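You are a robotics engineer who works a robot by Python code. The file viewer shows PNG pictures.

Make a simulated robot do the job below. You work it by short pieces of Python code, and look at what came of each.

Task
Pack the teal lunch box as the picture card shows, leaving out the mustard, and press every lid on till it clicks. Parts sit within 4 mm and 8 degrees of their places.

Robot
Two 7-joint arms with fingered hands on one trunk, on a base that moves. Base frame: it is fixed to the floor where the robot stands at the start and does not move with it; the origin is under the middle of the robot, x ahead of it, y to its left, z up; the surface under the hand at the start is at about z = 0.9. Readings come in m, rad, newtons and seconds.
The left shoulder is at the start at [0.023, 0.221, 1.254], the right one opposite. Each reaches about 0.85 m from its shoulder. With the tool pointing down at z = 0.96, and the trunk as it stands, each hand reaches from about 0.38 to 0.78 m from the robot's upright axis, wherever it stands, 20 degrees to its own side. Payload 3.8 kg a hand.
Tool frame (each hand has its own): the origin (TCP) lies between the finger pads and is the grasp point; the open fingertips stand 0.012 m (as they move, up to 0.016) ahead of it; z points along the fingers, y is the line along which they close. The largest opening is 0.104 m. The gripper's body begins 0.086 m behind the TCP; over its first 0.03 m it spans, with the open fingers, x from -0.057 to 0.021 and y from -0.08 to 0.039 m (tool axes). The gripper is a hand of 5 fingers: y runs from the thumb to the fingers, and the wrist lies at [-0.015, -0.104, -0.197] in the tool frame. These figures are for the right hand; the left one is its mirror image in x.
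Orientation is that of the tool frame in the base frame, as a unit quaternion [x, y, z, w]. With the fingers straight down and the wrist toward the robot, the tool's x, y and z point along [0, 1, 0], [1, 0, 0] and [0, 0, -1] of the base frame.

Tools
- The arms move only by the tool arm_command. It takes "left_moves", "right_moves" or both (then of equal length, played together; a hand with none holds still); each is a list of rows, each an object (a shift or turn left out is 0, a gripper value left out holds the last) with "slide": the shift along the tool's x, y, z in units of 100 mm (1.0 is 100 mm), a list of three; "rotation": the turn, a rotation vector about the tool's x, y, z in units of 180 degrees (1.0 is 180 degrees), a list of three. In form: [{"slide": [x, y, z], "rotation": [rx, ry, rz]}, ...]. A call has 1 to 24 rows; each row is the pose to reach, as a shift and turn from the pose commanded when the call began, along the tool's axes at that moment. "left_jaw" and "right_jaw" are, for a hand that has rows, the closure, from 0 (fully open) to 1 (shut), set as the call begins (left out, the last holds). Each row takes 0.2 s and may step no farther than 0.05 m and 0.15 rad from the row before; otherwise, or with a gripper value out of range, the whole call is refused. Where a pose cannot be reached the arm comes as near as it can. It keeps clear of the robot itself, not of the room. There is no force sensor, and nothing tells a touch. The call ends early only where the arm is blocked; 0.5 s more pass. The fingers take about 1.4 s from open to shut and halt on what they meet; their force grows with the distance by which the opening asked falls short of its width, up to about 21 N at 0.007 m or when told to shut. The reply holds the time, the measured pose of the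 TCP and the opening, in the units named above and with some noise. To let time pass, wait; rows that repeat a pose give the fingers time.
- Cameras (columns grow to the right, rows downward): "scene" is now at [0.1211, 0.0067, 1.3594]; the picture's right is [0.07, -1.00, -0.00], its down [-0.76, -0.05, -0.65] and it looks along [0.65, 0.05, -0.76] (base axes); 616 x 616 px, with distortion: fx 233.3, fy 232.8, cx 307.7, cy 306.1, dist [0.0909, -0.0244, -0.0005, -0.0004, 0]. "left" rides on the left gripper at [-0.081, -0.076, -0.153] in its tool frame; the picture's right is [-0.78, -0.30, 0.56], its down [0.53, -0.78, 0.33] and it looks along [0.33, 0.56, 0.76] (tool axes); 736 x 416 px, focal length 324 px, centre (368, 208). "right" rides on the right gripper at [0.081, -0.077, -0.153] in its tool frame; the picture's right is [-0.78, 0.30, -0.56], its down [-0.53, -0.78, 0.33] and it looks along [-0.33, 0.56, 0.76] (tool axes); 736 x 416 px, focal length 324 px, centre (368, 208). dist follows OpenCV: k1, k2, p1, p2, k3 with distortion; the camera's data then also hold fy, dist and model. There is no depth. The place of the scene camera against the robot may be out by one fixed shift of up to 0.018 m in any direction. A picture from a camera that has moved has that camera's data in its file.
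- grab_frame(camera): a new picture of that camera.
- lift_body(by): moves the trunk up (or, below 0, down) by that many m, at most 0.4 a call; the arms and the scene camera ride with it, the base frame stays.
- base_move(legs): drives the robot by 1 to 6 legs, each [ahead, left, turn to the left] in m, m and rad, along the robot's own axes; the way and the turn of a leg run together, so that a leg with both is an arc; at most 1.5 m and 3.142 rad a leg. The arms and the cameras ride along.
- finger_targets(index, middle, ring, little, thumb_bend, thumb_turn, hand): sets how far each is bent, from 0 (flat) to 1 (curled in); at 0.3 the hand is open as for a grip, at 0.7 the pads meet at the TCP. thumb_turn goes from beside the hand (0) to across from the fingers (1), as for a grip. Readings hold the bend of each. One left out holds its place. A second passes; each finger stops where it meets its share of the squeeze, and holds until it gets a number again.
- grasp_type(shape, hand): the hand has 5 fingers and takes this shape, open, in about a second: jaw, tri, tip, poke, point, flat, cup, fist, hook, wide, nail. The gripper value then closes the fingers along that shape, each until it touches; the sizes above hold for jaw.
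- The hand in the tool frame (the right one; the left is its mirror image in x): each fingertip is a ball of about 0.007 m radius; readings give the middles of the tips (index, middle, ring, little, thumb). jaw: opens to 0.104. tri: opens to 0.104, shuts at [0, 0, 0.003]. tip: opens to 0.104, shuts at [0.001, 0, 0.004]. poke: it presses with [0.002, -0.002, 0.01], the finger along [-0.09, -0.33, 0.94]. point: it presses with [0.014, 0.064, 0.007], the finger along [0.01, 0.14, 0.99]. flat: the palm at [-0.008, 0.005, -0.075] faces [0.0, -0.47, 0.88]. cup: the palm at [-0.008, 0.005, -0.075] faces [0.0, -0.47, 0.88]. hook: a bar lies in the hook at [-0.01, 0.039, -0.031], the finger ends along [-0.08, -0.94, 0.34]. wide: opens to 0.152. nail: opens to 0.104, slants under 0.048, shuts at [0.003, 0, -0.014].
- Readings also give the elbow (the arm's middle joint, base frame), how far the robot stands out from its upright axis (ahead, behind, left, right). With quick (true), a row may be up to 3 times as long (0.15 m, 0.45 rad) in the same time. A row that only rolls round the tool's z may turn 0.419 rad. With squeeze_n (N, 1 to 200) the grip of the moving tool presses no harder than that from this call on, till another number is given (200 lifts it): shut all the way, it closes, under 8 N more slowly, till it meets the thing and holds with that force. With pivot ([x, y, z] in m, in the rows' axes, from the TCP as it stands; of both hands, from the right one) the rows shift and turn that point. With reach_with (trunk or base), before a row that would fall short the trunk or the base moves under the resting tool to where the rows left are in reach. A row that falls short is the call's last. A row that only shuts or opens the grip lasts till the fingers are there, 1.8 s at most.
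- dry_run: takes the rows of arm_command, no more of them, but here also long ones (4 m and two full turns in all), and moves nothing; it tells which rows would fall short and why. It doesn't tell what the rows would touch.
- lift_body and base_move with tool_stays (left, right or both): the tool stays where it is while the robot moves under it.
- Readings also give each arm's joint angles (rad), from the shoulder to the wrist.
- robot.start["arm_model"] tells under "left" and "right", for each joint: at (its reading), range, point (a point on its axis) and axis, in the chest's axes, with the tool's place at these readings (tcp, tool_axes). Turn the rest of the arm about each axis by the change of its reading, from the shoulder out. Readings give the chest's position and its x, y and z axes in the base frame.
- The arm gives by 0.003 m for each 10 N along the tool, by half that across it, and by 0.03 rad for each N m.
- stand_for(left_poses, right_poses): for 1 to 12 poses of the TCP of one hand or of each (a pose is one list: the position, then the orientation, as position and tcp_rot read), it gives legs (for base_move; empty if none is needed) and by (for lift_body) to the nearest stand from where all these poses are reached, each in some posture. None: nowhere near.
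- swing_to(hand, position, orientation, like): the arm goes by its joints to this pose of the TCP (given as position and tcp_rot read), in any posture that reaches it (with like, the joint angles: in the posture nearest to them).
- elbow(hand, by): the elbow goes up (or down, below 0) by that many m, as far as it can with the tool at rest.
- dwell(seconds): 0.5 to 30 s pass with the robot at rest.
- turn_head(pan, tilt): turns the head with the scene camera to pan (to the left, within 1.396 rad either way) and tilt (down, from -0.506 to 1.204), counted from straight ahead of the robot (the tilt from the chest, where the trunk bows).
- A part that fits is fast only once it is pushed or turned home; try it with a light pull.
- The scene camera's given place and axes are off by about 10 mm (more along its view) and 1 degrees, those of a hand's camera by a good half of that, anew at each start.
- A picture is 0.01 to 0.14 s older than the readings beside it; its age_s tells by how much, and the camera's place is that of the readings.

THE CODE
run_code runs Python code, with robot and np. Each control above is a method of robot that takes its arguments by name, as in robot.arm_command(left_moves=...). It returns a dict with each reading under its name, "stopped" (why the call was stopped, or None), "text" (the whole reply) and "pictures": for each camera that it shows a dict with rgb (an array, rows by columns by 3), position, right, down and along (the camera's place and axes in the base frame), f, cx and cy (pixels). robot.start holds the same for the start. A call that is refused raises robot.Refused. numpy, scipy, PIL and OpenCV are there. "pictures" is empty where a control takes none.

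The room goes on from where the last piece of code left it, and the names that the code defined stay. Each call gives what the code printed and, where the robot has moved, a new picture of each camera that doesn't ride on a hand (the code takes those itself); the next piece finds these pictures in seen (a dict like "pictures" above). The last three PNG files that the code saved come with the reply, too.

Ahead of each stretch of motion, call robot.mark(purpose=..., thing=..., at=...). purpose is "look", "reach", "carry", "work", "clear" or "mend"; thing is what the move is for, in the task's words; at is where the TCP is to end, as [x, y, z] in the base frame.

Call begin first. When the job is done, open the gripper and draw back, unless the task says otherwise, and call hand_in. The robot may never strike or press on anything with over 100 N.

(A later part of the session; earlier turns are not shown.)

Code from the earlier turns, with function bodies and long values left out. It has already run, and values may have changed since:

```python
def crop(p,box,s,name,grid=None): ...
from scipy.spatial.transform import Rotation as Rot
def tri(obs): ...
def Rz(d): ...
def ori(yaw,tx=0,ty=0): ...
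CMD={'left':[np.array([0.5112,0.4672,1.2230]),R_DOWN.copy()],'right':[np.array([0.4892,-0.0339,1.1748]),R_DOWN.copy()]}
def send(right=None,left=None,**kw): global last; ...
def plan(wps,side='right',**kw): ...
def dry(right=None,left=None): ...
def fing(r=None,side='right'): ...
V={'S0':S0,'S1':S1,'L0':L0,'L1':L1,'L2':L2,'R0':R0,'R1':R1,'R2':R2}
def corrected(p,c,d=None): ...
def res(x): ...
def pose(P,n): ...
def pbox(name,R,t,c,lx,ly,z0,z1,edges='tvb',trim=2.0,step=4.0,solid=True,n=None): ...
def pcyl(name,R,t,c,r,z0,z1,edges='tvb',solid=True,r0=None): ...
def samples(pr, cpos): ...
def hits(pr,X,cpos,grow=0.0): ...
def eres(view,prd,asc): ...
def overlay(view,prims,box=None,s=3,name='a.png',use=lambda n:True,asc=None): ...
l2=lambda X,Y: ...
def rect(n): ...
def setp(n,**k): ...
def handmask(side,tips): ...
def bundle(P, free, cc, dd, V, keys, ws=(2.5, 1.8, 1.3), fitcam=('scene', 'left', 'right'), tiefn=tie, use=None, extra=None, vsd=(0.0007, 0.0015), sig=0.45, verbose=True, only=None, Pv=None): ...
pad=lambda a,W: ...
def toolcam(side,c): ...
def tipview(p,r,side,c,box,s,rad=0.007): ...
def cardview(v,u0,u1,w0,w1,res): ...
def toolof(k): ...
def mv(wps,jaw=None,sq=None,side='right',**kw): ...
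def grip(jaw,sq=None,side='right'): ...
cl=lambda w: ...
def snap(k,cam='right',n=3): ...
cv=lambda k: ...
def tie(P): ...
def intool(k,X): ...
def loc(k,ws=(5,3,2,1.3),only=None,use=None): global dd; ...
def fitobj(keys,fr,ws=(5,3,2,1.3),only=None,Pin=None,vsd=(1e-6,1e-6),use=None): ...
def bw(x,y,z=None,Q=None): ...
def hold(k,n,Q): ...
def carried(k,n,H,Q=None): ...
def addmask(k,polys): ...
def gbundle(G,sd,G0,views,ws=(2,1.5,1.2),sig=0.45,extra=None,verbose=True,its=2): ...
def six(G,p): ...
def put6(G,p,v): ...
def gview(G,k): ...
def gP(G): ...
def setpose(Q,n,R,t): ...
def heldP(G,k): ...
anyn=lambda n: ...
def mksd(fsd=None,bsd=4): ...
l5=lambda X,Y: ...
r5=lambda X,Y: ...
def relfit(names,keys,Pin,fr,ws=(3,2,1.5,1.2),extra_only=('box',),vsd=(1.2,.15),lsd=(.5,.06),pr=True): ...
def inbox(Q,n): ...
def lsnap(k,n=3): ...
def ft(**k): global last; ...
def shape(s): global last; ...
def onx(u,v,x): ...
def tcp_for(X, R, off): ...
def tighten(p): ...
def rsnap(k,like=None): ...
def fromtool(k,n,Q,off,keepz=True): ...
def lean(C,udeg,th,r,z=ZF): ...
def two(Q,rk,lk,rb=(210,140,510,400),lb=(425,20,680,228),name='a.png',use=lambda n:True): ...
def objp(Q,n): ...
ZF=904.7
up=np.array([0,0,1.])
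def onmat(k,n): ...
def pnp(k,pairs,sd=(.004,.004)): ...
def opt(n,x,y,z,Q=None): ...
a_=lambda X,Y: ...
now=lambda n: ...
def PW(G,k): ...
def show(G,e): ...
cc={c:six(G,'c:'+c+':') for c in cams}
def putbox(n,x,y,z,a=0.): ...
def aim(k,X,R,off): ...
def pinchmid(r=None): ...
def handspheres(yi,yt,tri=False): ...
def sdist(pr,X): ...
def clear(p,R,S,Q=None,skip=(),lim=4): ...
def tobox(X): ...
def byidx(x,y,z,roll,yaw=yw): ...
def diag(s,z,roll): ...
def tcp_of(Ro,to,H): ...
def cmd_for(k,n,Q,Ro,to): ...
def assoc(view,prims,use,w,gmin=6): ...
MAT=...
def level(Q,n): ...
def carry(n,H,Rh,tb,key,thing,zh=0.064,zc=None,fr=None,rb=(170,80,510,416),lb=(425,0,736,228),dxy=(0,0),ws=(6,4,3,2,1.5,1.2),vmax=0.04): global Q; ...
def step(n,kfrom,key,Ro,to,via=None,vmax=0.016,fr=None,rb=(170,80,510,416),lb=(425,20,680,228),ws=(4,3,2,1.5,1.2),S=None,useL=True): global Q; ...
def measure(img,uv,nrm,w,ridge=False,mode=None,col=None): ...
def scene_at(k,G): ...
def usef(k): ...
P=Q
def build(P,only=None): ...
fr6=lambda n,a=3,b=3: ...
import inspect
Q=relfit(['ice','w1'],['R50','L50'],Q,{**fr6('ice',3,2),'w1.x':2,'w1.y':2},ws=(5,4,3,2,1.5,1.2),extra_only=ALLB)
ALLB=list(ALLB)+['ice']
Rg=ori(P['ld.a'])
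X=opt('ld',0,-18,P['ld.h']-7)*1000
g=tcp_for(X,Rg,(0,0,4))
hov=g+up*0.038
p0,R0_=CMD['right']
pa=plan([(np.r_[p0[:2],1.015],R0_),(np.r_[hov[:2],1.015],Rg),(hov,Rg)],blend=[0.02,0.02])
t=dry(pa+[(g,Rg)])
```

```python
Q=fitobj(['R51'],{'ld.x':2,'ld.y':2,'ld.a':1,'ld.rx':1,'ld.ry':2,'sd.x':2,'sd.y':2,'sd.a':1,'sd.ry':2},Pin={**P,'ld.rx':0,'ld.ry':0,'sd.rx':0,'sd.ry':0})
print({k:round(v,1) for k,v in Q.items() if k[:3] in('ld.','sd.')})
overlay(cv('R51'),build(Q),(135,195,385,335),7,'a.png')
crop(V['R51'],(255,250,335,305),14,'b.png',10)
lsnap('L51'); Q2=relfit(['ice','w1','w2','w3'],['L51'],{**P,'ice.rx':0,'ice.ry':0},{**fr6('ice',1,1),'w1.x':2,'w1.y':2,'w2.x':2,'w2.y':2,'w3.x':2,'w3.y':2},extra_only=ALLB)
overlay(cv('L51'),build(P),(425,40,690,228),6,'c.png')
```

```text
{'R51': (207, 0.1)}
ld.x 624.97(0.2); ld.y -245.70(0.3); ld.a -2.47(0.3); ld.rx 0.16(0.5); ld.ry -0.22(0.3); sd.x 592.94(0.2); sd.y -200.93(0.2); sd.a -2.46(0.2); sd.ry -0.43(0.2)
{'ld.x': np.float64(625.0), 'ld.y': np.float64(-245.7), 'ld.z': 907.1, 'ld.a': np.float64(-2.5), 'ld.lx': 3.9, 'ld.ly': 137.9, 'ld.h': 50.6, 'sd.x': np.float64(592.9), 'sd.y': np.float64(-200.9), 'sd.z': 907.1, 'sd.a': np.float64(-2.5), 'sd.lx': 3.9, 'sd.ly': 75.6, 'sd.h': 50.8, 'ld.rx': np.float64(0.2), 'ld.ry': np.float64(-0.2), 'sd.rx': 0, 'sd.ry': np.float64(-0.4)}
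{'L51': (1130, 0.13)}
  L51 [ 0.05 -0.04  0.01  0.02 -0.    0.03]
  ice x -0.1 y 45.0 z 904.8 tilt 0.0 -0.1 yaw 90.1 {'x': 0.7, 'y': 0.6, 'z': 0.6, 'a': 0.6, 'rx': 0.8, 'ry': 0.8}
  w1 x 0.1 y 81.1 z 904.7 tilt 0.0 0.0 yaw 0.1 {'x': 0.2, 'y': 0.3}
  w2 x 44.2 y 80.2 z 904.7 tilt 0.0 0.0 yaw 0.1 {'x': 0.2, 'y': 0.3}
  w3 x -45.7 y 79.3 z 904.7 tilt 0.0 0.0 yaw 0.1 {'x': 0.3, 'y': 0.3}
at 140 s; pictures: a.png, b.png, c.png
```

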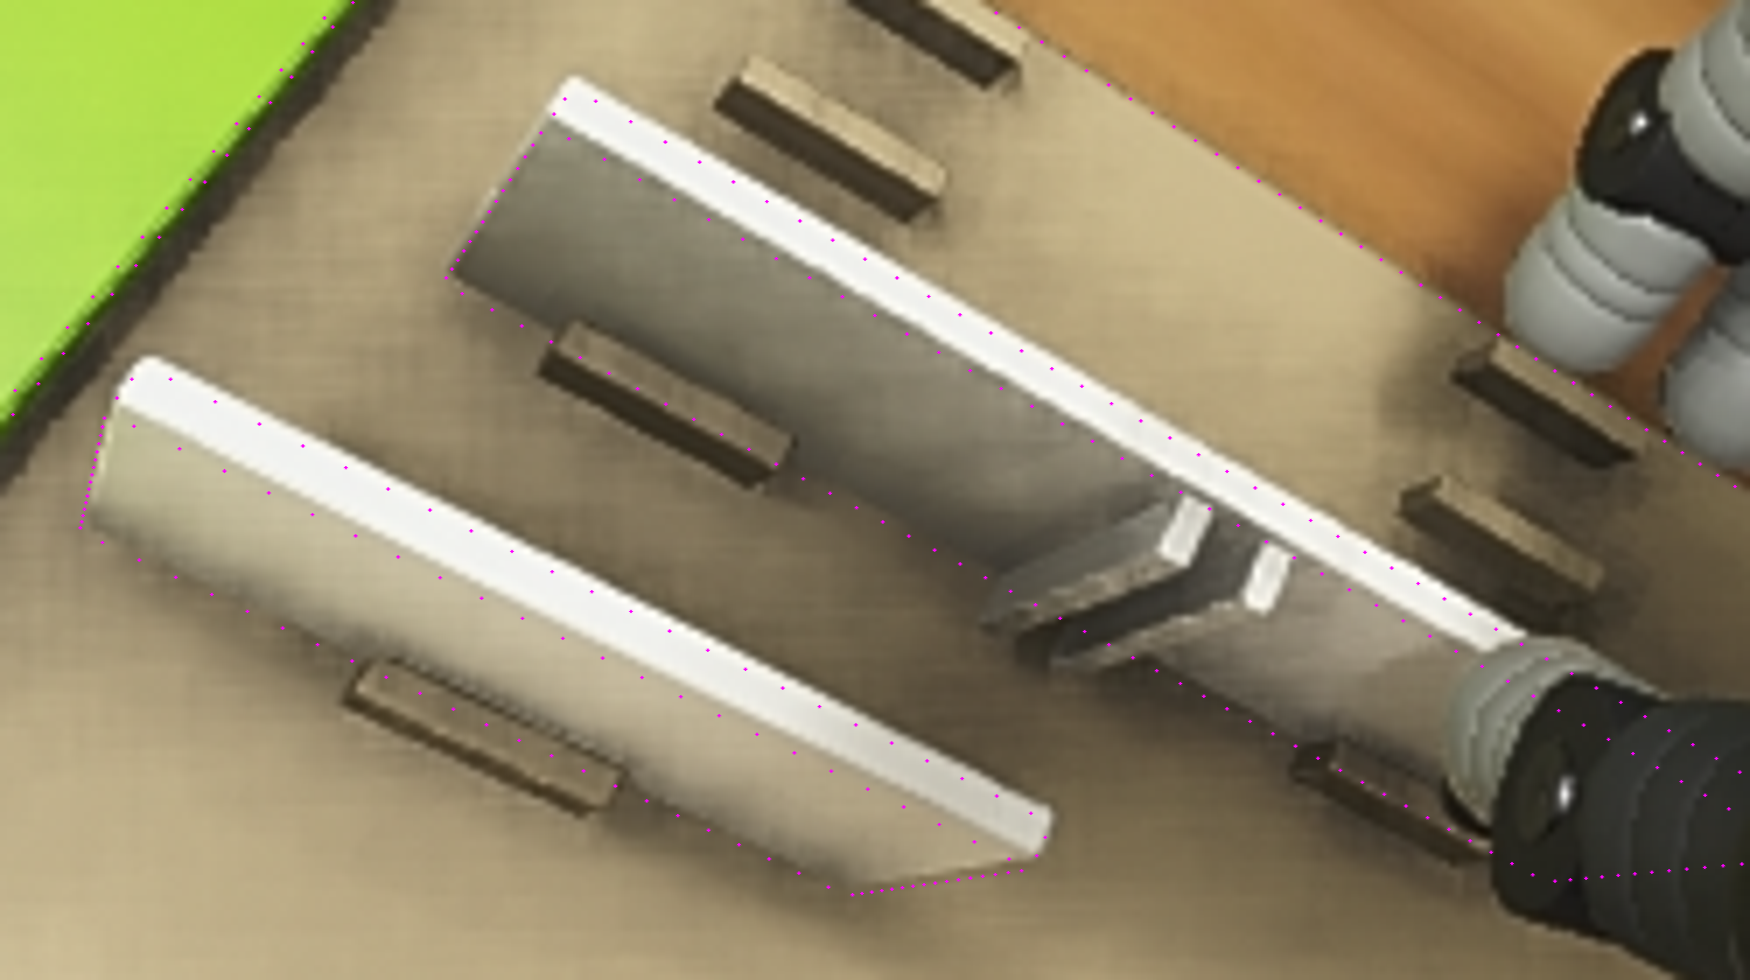

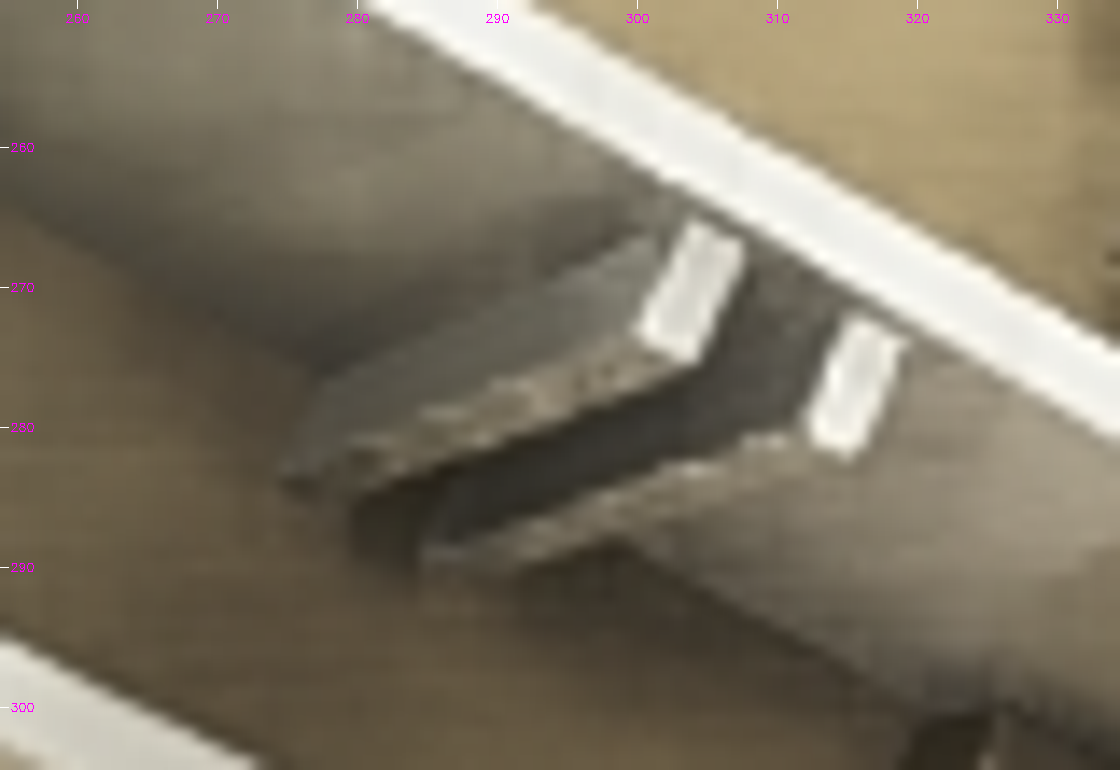

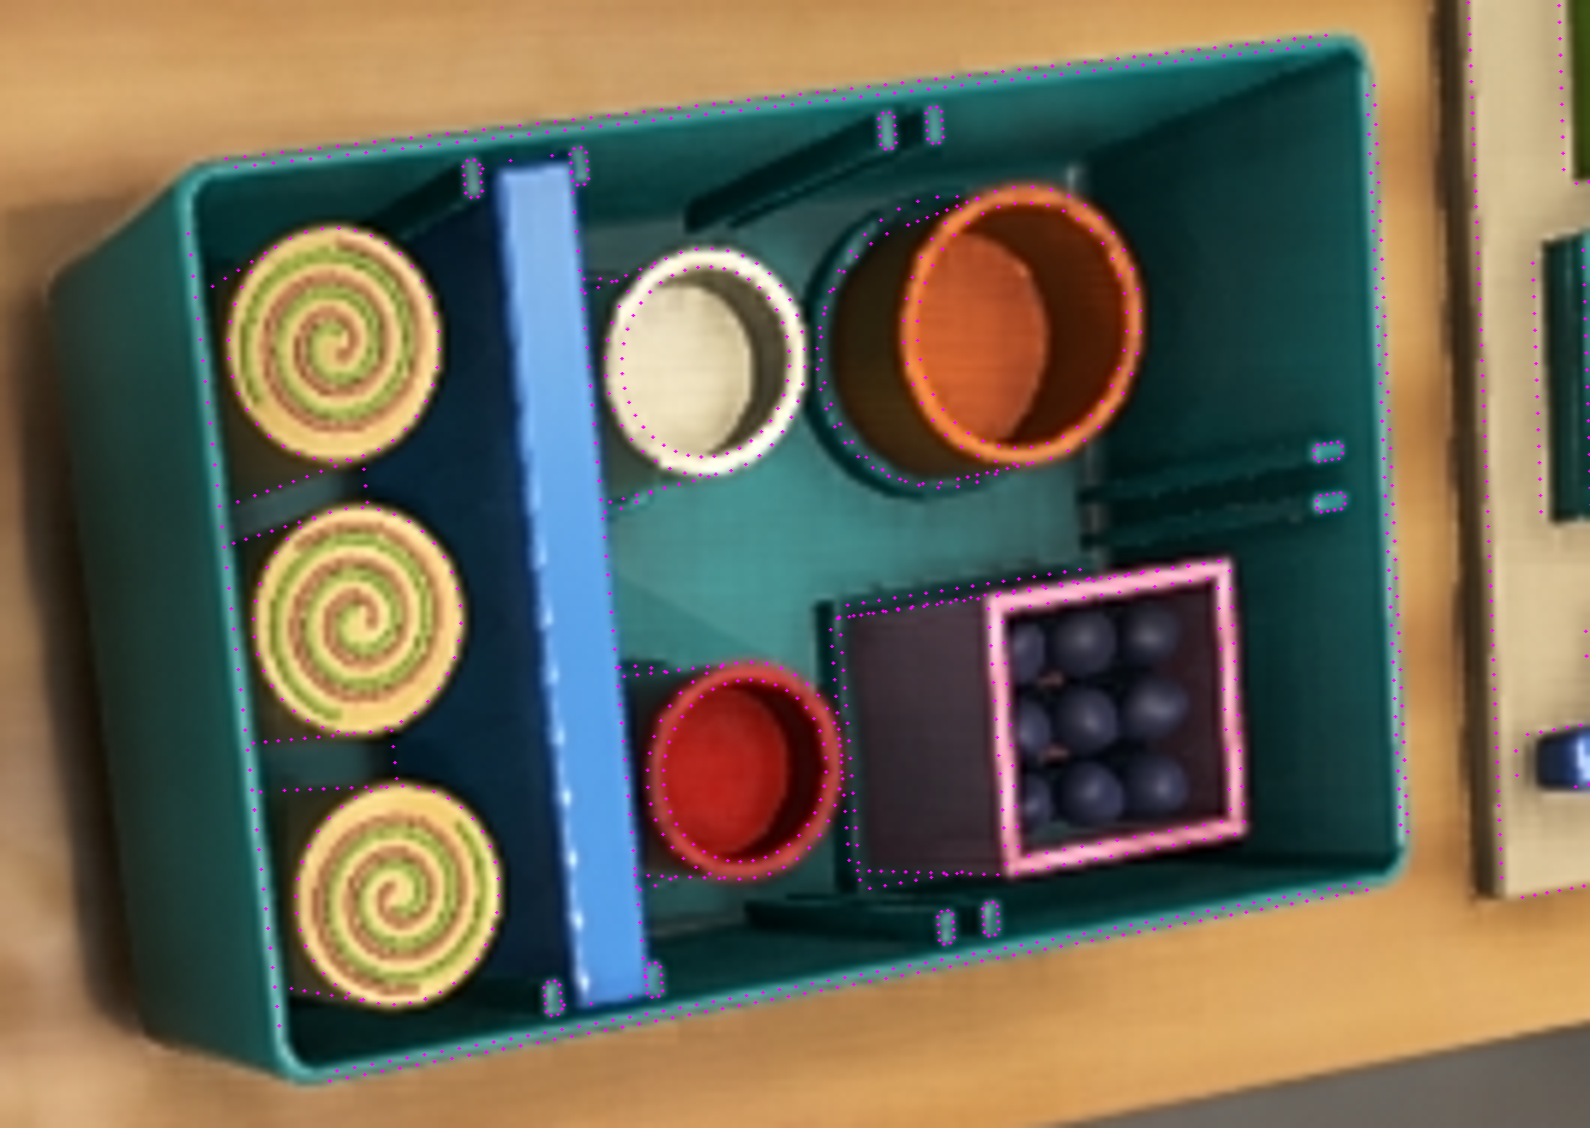

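```python
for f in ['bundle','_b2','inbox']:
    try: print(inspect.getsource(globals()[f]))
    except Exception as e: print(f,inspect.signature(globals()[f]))
print([ (p['name'],{k:v for k,v in p.items() if k not in('R','t','name')}) for p in build(P) if p['name'] in ('ld','ice') or p['name'].startswith('box/')][:5])
print(onmat)
```

```text
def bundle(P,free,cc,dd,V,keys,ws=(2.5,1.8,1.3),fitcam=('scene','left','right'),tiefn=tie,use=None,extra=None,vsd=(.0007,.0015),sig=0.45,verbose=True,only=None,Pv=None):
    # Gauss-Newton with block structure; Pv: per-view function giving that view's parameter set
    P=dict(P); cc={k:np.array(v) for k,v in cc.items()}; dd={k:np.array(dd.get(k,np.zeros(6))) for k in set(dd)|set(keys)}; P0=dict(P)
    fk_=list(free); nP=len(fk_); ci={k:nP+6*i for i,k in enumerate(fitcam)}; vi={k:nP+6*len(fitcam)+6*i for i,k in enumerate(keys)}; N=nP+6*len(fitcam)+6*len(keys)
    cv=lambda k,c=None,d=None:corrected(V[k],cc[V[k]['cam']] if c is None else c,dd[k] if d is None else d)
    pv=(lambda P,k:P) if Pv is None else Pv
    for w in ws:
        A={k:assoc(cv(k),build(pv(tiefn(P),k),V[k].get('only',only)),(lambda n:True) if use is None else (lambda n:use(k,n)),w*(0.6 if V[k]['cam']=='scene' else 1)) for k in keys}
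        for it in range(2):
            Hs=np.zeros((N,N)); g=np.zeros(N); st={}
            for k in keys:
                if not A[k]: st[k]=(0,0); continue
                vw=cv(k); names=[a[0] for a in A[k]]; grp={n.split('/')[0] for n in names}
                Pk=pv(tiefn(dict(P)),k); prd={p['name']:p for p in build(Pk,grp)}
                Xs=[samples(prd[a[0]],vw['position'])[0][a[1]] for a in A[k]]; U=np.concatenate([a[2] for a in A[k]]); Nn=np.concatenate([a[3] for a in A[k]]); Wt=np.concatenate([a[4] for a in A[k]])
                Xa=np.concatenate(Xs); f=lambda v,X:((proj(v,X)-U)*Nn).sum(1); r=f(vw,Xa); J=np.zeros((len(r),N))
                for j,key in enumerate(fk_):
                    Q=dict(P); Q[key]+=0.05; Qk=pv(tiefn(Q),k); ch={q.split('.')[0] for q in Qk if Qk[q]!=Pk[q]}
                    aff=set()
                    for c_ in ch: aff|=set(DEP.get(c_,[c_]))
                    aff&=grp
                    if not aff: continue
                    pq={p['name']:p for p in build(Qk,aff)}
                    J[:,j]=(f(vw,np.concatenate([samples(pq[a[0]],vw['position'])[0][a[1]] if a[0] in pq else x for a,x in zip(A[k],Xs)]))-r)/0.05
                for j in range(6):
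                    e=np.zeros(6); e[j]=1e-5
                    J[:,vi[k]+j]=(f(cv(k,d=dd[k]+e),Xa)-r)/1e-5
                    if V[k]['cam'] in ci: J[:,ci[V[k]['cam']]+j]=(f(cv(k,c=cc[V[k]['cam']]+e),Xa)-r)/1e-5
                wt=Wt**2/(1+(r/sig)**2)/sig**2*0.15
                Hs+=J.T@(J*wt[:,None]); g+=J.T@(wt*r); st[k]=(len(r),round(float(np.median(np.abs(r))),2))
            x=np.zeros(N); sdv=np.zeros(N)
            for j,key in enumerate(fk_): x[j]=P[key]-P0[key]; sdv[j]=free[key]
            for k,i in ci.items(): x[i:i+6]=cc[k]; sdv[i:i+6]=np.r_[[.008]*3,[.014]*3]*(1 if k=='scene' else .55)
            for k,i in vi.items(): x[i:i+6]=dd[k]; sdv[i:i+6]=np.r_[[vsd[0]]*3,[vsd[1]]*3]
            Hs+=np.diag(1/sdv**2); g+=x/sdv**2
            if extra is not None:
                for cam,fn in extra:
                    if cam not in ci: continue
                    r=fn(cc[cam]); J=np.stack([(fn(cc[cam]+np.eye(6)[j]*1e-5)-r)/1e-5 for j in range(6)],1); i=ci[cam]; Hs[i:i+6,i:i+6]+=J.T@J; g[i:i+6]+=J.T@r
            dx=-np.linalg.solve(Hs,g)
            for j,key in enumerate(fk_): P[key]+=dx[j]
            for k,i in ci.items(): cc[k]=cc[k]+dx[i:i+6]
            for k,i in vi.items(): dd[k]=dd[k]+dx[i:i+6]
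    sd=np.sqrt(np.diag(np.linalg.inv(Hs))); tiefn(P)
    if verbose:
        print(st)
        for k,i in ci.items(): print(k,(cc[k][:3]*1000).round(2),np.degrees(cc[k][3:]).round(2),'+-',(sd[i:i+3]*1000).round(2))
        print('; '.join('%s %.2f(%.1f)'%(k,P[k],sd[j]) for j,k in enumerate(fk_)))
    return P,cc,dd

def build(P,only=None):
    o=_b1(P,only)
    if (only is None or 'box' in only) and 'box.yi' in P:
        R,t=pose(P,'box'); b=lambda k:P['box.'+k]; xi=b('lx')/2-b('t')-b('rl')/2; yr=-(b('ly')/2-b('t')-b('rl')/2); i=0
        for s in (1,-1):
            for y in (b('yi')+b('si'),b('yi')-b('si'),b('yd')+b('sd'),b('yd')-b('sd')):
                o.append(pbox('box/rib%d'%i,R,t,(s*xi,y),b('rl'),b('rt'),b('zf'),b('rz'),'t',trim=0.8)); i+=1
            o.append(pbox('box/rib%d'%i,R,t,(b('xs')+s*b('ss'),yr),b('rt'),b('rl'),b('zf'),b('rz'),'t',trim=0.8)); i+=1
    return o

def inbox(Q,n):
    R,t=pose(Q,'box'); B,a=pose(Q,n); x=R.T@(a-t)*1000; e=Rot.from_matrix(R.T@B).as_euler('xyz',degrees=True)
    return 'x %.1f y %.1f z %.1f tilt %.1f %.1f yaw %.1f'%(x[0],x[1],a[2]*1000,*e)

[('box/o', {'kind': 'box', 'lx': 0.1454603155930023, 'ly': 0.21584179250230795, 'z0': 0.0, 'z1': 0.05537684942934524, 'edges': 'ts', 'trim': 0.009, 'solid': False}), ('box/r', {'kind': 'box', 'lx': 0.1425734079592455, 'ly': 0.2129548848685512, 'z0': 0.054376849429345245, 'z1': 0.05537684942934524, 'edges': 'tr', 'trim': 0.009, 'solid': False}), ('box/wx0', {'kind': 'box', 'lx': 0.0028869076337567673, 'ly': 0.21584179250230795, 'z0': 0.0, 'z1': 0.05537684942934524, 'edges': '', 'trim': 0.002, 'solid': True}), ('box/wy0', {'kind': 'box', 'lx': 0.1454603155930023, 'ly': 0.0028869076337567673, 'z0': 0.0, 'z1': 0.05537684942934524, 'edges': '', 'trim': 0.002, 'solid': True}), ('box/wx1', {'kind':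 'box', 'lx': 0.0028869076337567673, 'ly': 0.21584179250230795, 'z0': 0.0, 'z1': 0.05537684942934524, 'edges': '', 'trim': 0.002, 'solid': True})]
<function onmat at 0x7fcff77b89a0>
at 140 s; pictures: none, as the robot has not moved
```

```python
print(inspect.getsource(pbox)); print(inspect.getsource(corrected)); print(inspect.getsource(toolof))
def fitobj(keys,fr,ws=(5,3,2,1.3),only=None,Pin=None,use=None,verbose=True):
    VV={}
    for k in keys:
        v=dict(V[k]); c=cv(k)
        for a in ('position','right','down','along'): v[a]=np.array(c[a])
        VV[k]=v
    Q,_,_=bundle(P if Pin is None else Pin,fr,{c:np.zeros(6) for c in cc},{},VV,keys,ws=ws,fitcam=(),vsd=(1e-6,1e-6),tiefn=lambda P:P,only=only,verbose=verbose,use=use or (lambda k,n:n.split('/')[0] in {f.split('.')[0] for f in fr}))
    return {k:float(v) for k,v in Q.items()}
_b3=build
def build(P,only=None):
    o=_b3(P,only)
    if (only is None or 'ld' in only) and 'ld.ss' in P:
        R,t=pose(P,'ld'); b=lambda k:P['ld.'+k]
        for i,s in enumerate((1,-1)):
            o.append(pbox('ld/rib%d'%i,R,t,(-b('lx')/2-b('rl')/2,s*b('ss')+b('yo')),b('rl'),b('rt'),0,b('rz'),'t',trim=0.8))
    return o
P.update({'ld.ss':4.4,'ld.rt':2.8,'ld.rl':5.7,'ld.rz':47.1,'ld.yo':0.})
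Q=fitobj(['R51'],{'ld.x':2,'ld.y':2,'ld.a':1,'ld.ry':2,'ld.lx':.5,'ld.ly':1,'ld.rz':1,'ld.ss':.5,'ld.rl':.5,'ld.rt':.3,'sd.x':2,'sd.y':2,'sd.a':1,'sd.ry':2,'sd.lx':.5,'sd.ly':1},Pin={**P,'ld.rx':0,'ld.ry':0,'sd.rx':0,'sd.ry':0})
overlay(cv('R51'),build(Q),(135,195,385,335),7,'a.png')
```

```text
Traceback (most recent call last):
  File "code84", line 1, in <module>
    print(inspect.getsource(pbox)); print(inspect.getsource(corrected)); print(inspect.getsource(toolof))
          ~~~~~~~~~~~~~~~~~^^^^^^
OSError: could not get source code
at 140 s; pictures: none, as the robot has not moved
```

```python
def fitobj(keys,fr,ws=(5,3,2,1.3),only=None,Pin=None,use=None,verbose=True):
    VV={}
    for k in keys:
        v=dict(V[k]); c=cv(k)
        for a in ('position','right','down','along'): v[a]=np.array(c[a])
        VV[k]=v
    Q,_,_=bundle(P if Pin is None else Pin,fr,{c:np.zeros(6) for c in cc},{},VV,keys,ws=ws,fitcam=(),vsd=(1e-6,1e-6),tiefn=lambda P:P,only=only,verbose=verbose,use=use or (lambda k,n:n.split('/')[0] in {f.split('.')[0] for f in fr}))
    return {k:float(v) for k,v in Q.items()}
_b3=build
def build(P,only=None):
    o=_b3(P,only)
    if (only is None or 'ld' in only) and 'ld.ss' in P:
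        R,t=pose(P,'ld'); b=lambda k:P['ld.'+k]
        for i,s in enumerate((1,-1)):
            o.append(pbox('ld/rib%d'%i,R,t,(-b('lx')/2-b('rl')/2,s*b('ss')+b('yo')),b('rl'),b('rt'),0,b('rz'),'t',trim=0.8))
    return o
P.update({'ld.ss':4.4,'ld.rt':2.8,'ld.rl':5.7,'ld.rz':47.1,'ld.yo':0.})
Q=fitobj(['R51'],{'ld.x':2,'ld.y':2,'ld.a':1,'ld.ry':2,'ld.lx':.5,'ld.ly':1,'ld.rz':1,'ld.ss':.5,'ld.rl':.5,'ld.rt':.3,'sd.x':2,'sd.y':2,'sd.a':1,'sd.ry':2,'sd.lx':.5,'sd.ly':1},Pin={**P,'ld.rx':0,'ld.ry':0,'sd.rx':0,'sd.ry':0})
overlay(cv('R51'),build(Q),(135,195,385,335),7,'a.png')
```

```text
{'R51': (220, 0.11)}
ld.x 626.01(0.2); ld.y -245.57(0.3); ld.a -2.41(0.2); ld.ry -0.13(0.3); ld.lx 3.89(0.2); ld.ly 137.81(0.6); ld.rz 47.26(0.7); ld.ss 4.45(0.3); ld.rl 5.81(0.3); ld.rt 2.86(0.3); sd.x 593.81(0.2); sd.y -200.85(0.2); sd.a -2.35(0.2); sd.ry -0.30(0.2); sd.lx 3.81(0.2); sd.ly 75.82(0.4)
at 140 s; pictures: a.png
```

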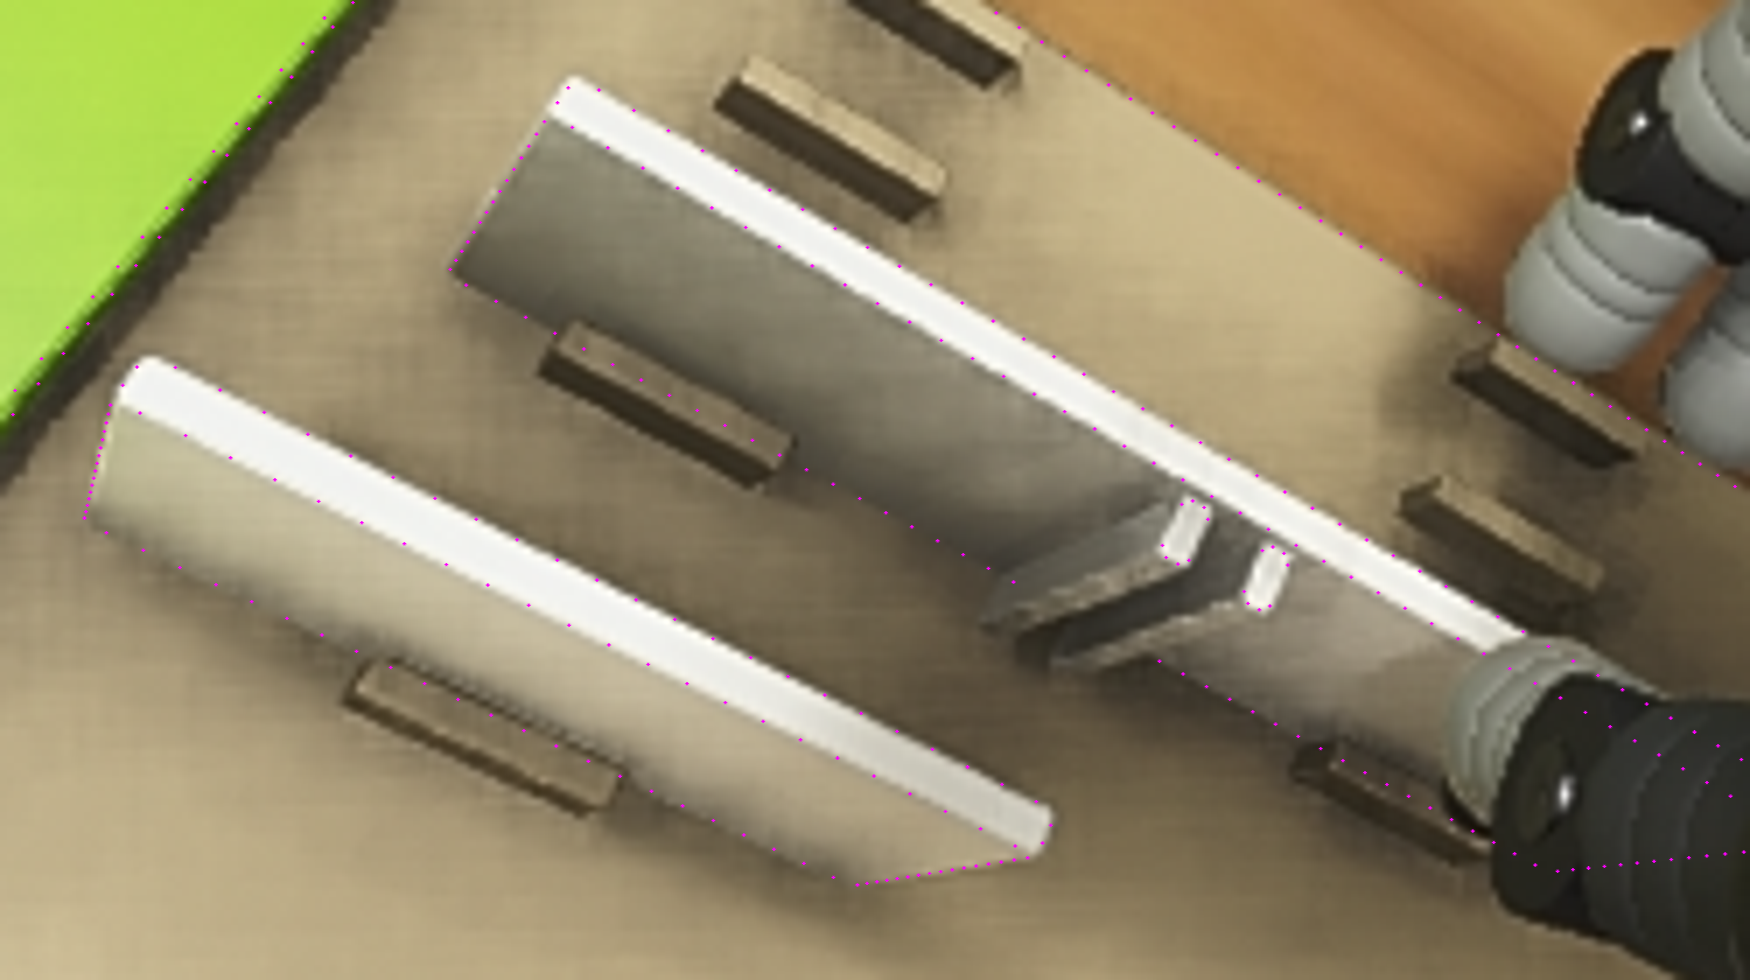

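```python
for k in Q:
    if k[:3] in('ld.','sd.') and k[3:] not in('rx','ry'): P[k]=Q[k]
X=opt('ld',0,-18,P['ld.h']-7.5)*1000; Rg=ori(P['ld.a'])
g=aim('R51',X,Rg,(0,-1,3.5)); print(g,clear(tcp_for(X,Rg,(0,-1,3.5)),Rg,handspheres(15,-16,True),lim=4))
robot.mark(purpose='reach',thing='long divider',at=g.tolist())
mv([(g,Rg)],jaw=cl(17),vmax=0.02); fing()
rsnap('R52','R51'); loc('R52',use=onmat); print(intool('R52',X/1000))
overlay(cv('R52'),build(P),(170,110,510,400),4,'a.png')
```

```text
[ 0.6255 -0.2635  0.9532] {}
right t 140.7 stopped None pos [ 0.6254 -0.263   0.9534] err mm [-0.1  0.5  0.2] deg [0.17 0.16 0.15] w 0.0163 q [1.302, 1.002, -1.382, 0.998, 1.452, -0.775, 0.038]
tri [0.63, 0.64, 0.95, 0.96, 0.64, 1.0] [[8.9, 15.4, 4.6], [-8.9, 15.1, 4.5], [-24.6, -7.7, -54.7], [-36.3, -7.8, -61.3], [-0.3, -16.2, 2.9]]
R52 dv [ 1.4  0.7 -0.5] [-0.16 -0.06 -0.14] tool-cmd [1.  1.5 1. ] [0.16 0.36 0.24]
[ 235.2974 -629.3823  957.8317]
at 141 s; pictures: scene, a.png
```

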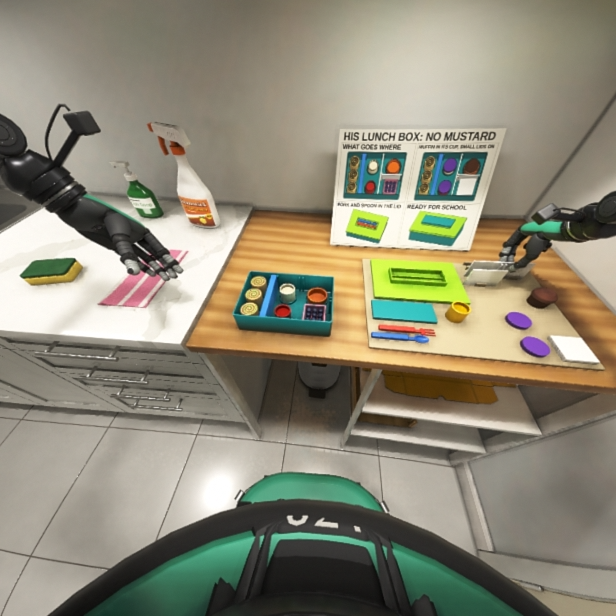

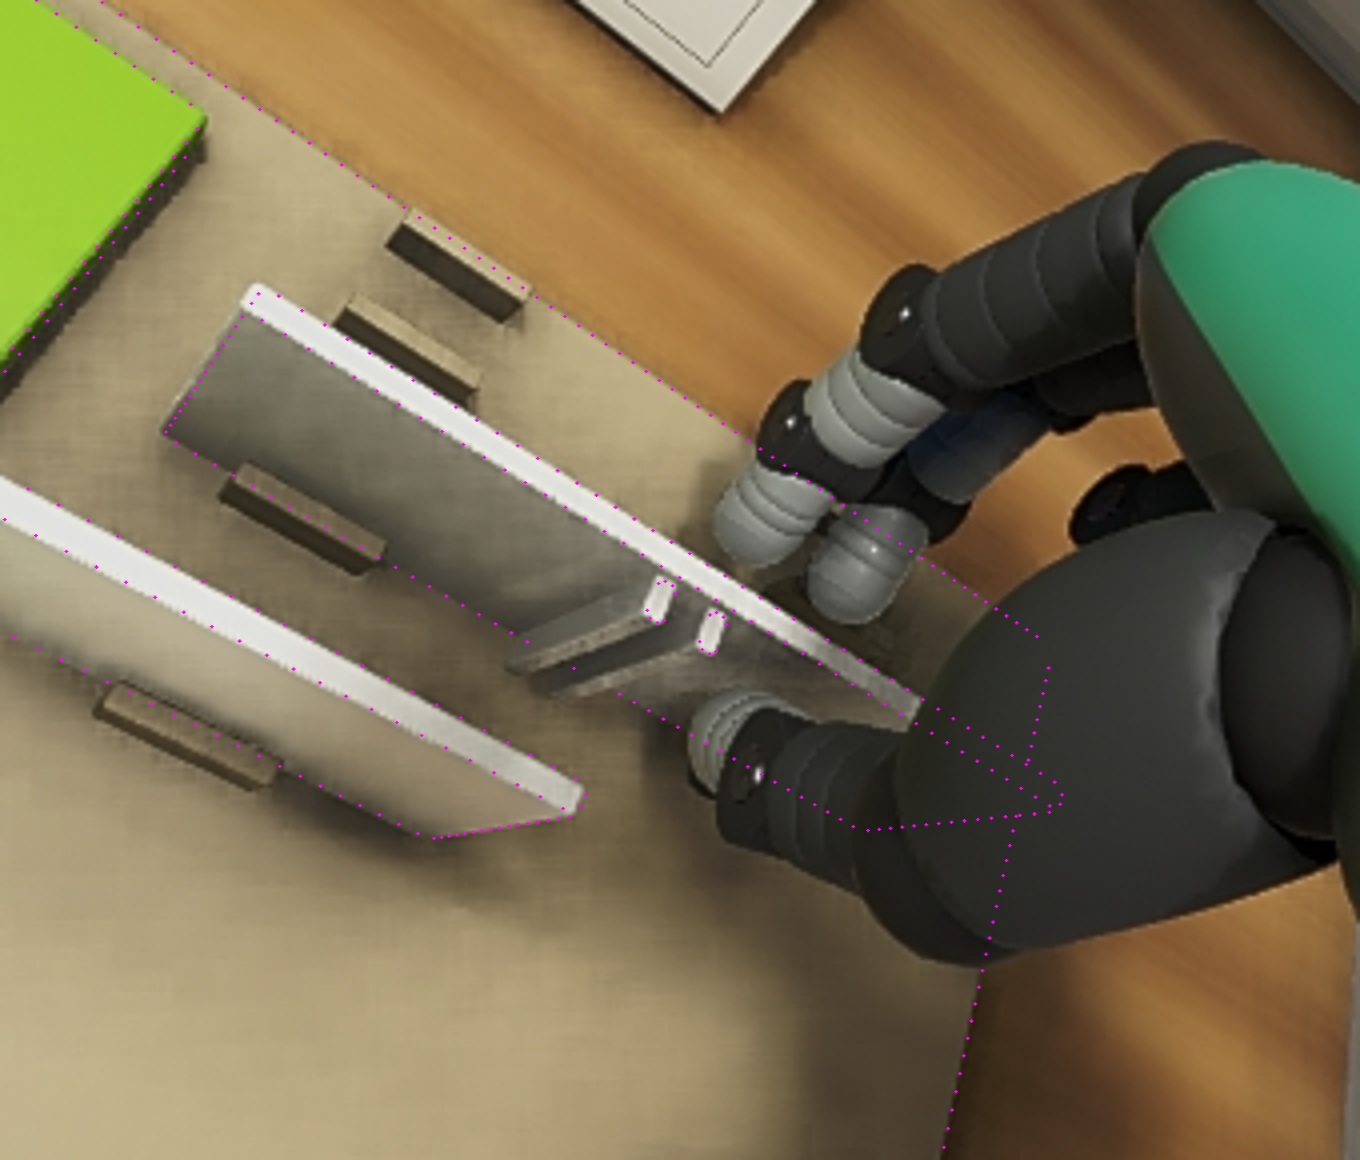

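```python
robot.mark(purpose='reach',thing='long divider',at=CMD['right'][0].tolist())
grip(1.0,12)
rsnap('R53','R52'); loc('R53',use=lambda k,n:onmat(k,n) and not n.startswith('ld'))
Q=fitobj(['R53'],fr6('ld',2,3),Pin={**P,'ld.rx':0,'ld.ry':0})
H=hold('R53','ld',Q); print(H[1]*1000,Rot.from_matrix(H[0]).as_euler('xyz',degrees=True))
overlay(cv('R53'),build(Q),(170,110,510,400),4,'a.png')
```

```text
right t 141.8 stopped None pos [ 0.6254 -0.263   0.9537] err mm [-0.1  0.5  0.5] deg [0.09 0.24 0.31] w 0.0 q [1.304, 1.002, -1.382, 1.0, 1.45, -0.775, 0.04]
tri [0.67, 0.7, 0.95, 0.97, 0.7, 1.0] [[8.9, 4.8, 5.0], [-8.9, 6.1, 3.6], [-24.7, -7.1, -56.3], [-35.7, -8.3, -62.9], [0.6, -8.0, 2.8]]
R53 dv [ 1.4  0.8 -0. ] [-0.16 -0.07 -0.19] tool-cmd [1.  1.6 1.8] [0.13 0.38 0.25]
{'R53': (86, 0.13)}
ld.x 625.77(0.4); ld.y -244.77(0.3); ld.z 907.24(1.0); ld.a -1.94(0.4); ld.rx 0.10(0.6); ld.ry 0.46(0.3)
[16.983  -1.0794 47.8215] [179.9834  -0.0751  89.7699]
at 142 s; pictures: scene, a.png
```

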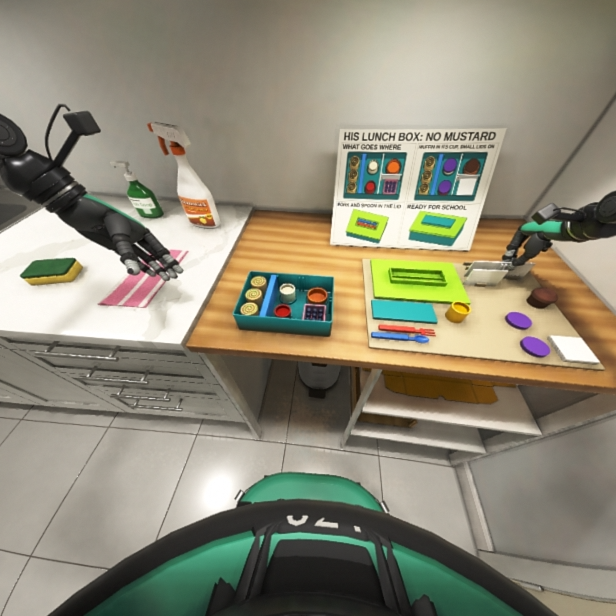

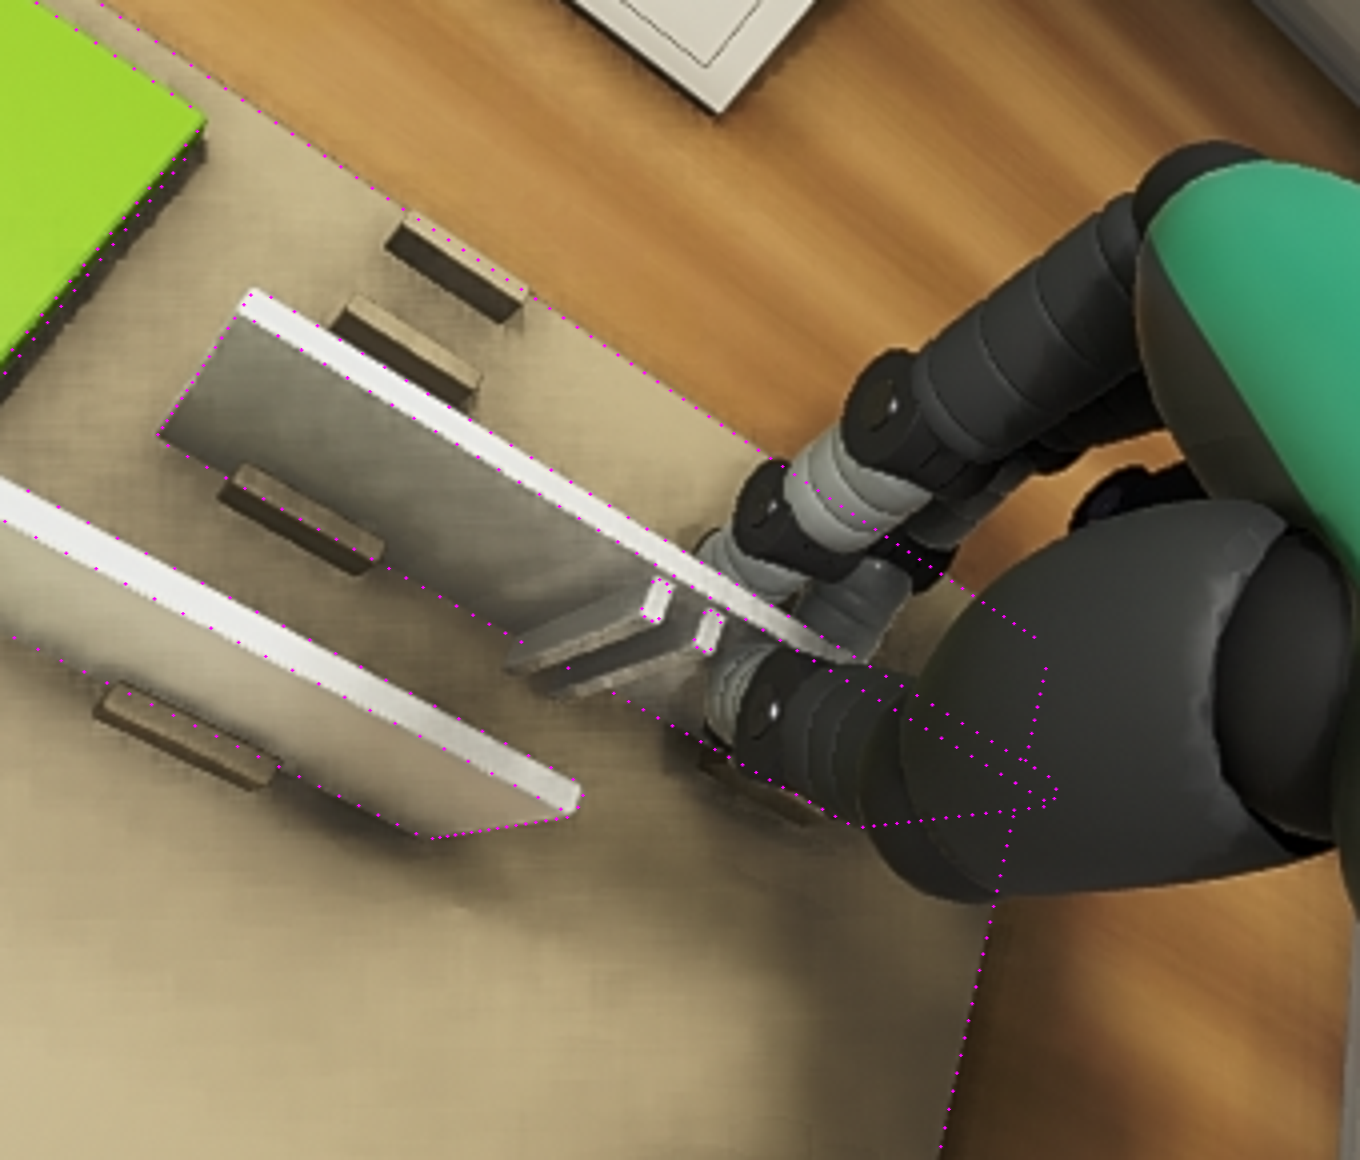

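```python
Ro=Rz(P['box.a']+90); Rh=Ro@H[0].T
tb=bw(0,P['box.yd'],ZF)-np.array([0.0005,0.001,0])
carry('ld',H,Rh,tb,'54','long divider',zh=0.059,zc=1.033,fr=fr6('ld',3,4))
```

```text
18 every row is in reach
right t 145.8 stopped None pos [0.5029 0.2613 1.0111] err mm [ 0.4 -1.1 -0.4] deg [0.27 0.09 0.19] w 0.0 q [1.401, 0.382, -1.396, 1.358, 1.738, -1.082, -0.663]
tri [0.68, 0.7, 1.0, 1.0, 0.69, 1.0] [[9.2, 3.7, 4.8], [-8.9, 6.1, 3.6], [-25.4, -3.2, -66.1], [-37.0, -5.0, -71.0], [-0.5, -7.3, 2.8]]
{'R54': (876, 0.19), 'L54': (830, 0.15)}
  R54 [ 0.33  0.03 -0.7  -0.01 -0.05 -0.05]  L54 [ 0.07 -0.02  0.1   0.02  0.01  0.03]
  ld x 0.8 y -25.1 z 964.2 tilt -0.6 1.0 yaw 91.8 {'x': 0.3, 'y': 0.5, 'z': 0.4, 'a': 0.4, 'rx': 0.5, 'ry': 0.8}
[16.3362 -1.4404 47.0602]
at 146 s; pictures: scene, a.png
```

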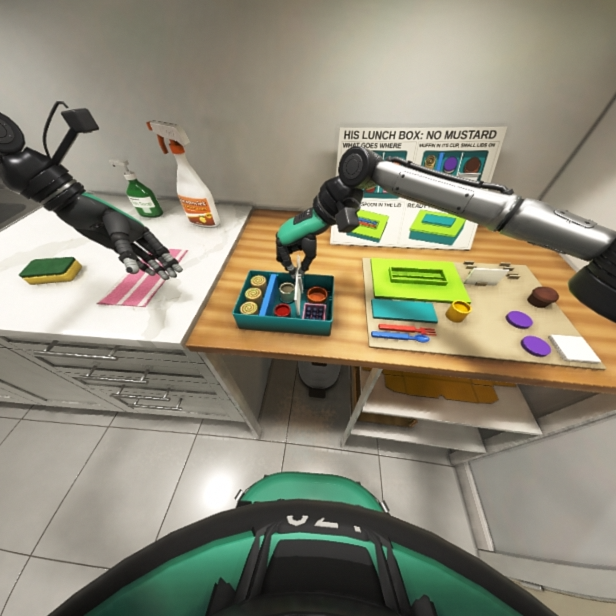

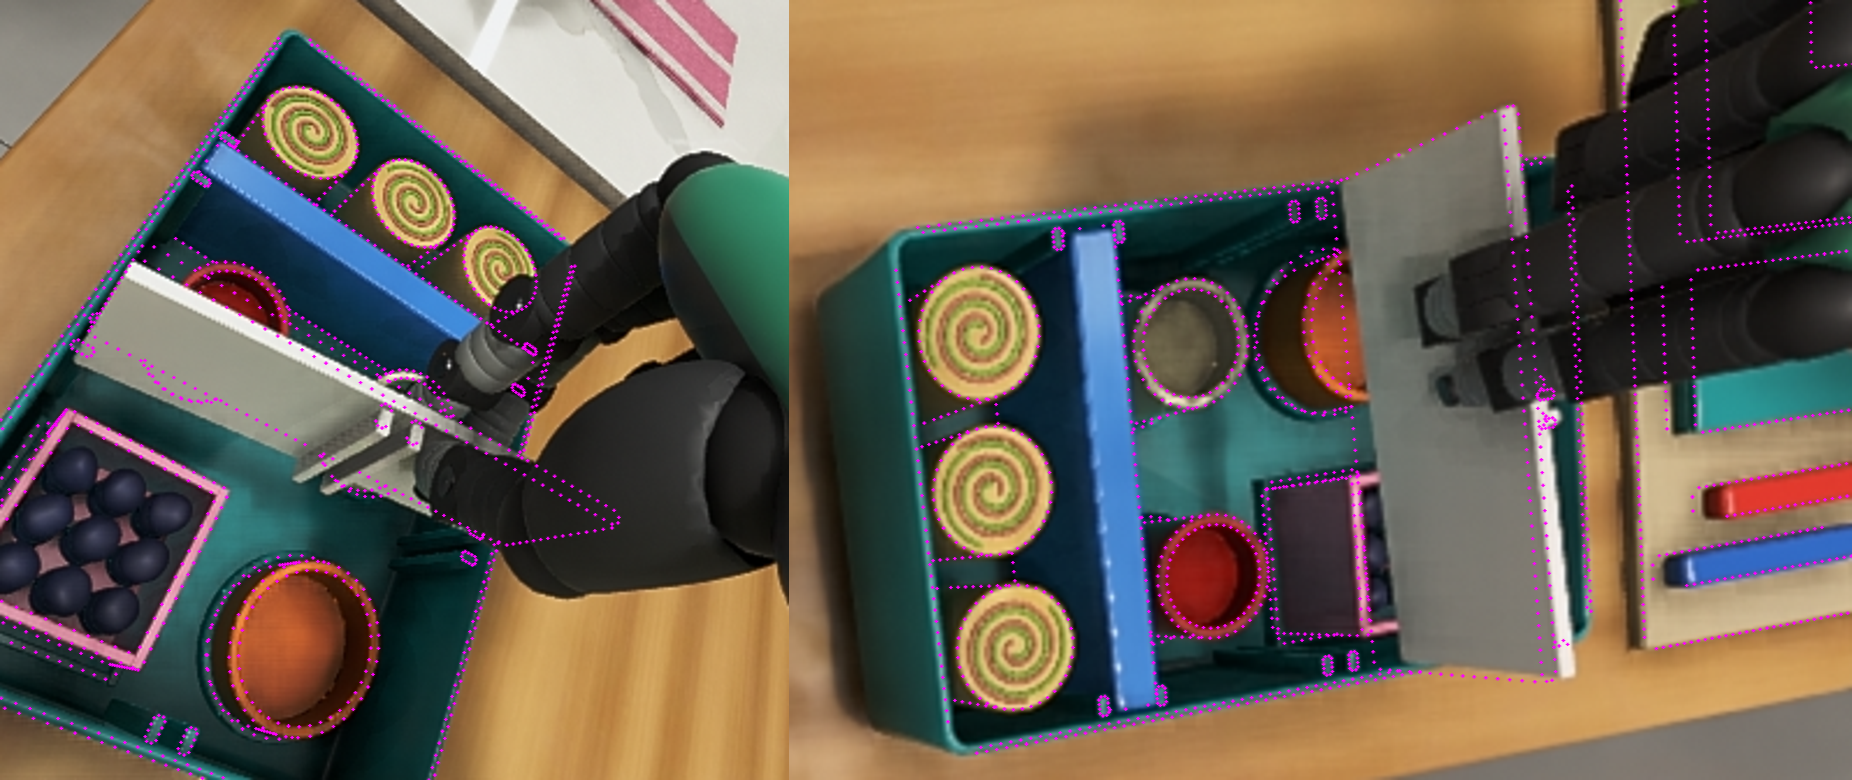

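```python
Q0=dict(Q)
# corners from the pictures
s=780/336; Rpx=lambda x,y:(170+x/s-.5,80+y/s-.5); s2=780/228; Lpx=lambda x,y:(425+(x-789)/s2-.5,y/s2-.5)
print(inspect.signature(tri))
Q=dict(Q0); Q['ld.ry']-=5; R_,t_=pose(Q0,'ld'); top=opt('ld',0,0,44,Q0); R2,_=pose(Q,'ld'); t2=top-R2@np.array([0,0,.044])
best=None
for dry_ in (-6,6):
  Q=dict(Q0); Q['ld.ry']+=dry_; Q['ld.a']+=1; R2,_=pose(Q,'ld'); t2=top-R2@np.array([0,0,.044]); Q['ld.x'],Q['ld.y'],Q['ld.z']=t2*1000
  print(dry_,inbox(Q,'ld'))
  if tobox(t2)[1]<-26: Qa=Q
Q=relfit(['ld'],['R54','L54'],Qa,fr6('ld',3,4),ws=(6,5,4,3,2,1.5,1.2),extra_only=ALLB)
two(Q,'R54','L54',rb=(170,150,470,360),lb=(520,10,690,215))
```

```text
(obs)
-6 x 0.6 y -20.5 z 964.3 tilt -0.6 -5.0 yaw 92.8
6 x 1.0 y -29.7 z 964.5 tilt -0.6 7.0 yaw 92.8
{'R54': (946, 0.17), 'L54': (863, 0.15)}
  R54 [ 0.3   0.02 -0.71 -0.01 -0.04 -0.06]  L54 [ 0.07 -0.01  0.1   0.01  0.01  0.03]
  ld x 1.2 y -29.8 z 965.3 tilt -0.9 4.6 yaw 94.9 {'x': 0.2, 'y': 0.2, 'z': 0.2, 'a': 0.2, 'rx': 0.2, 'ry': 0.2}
at 146 s; pictures: a.png
```

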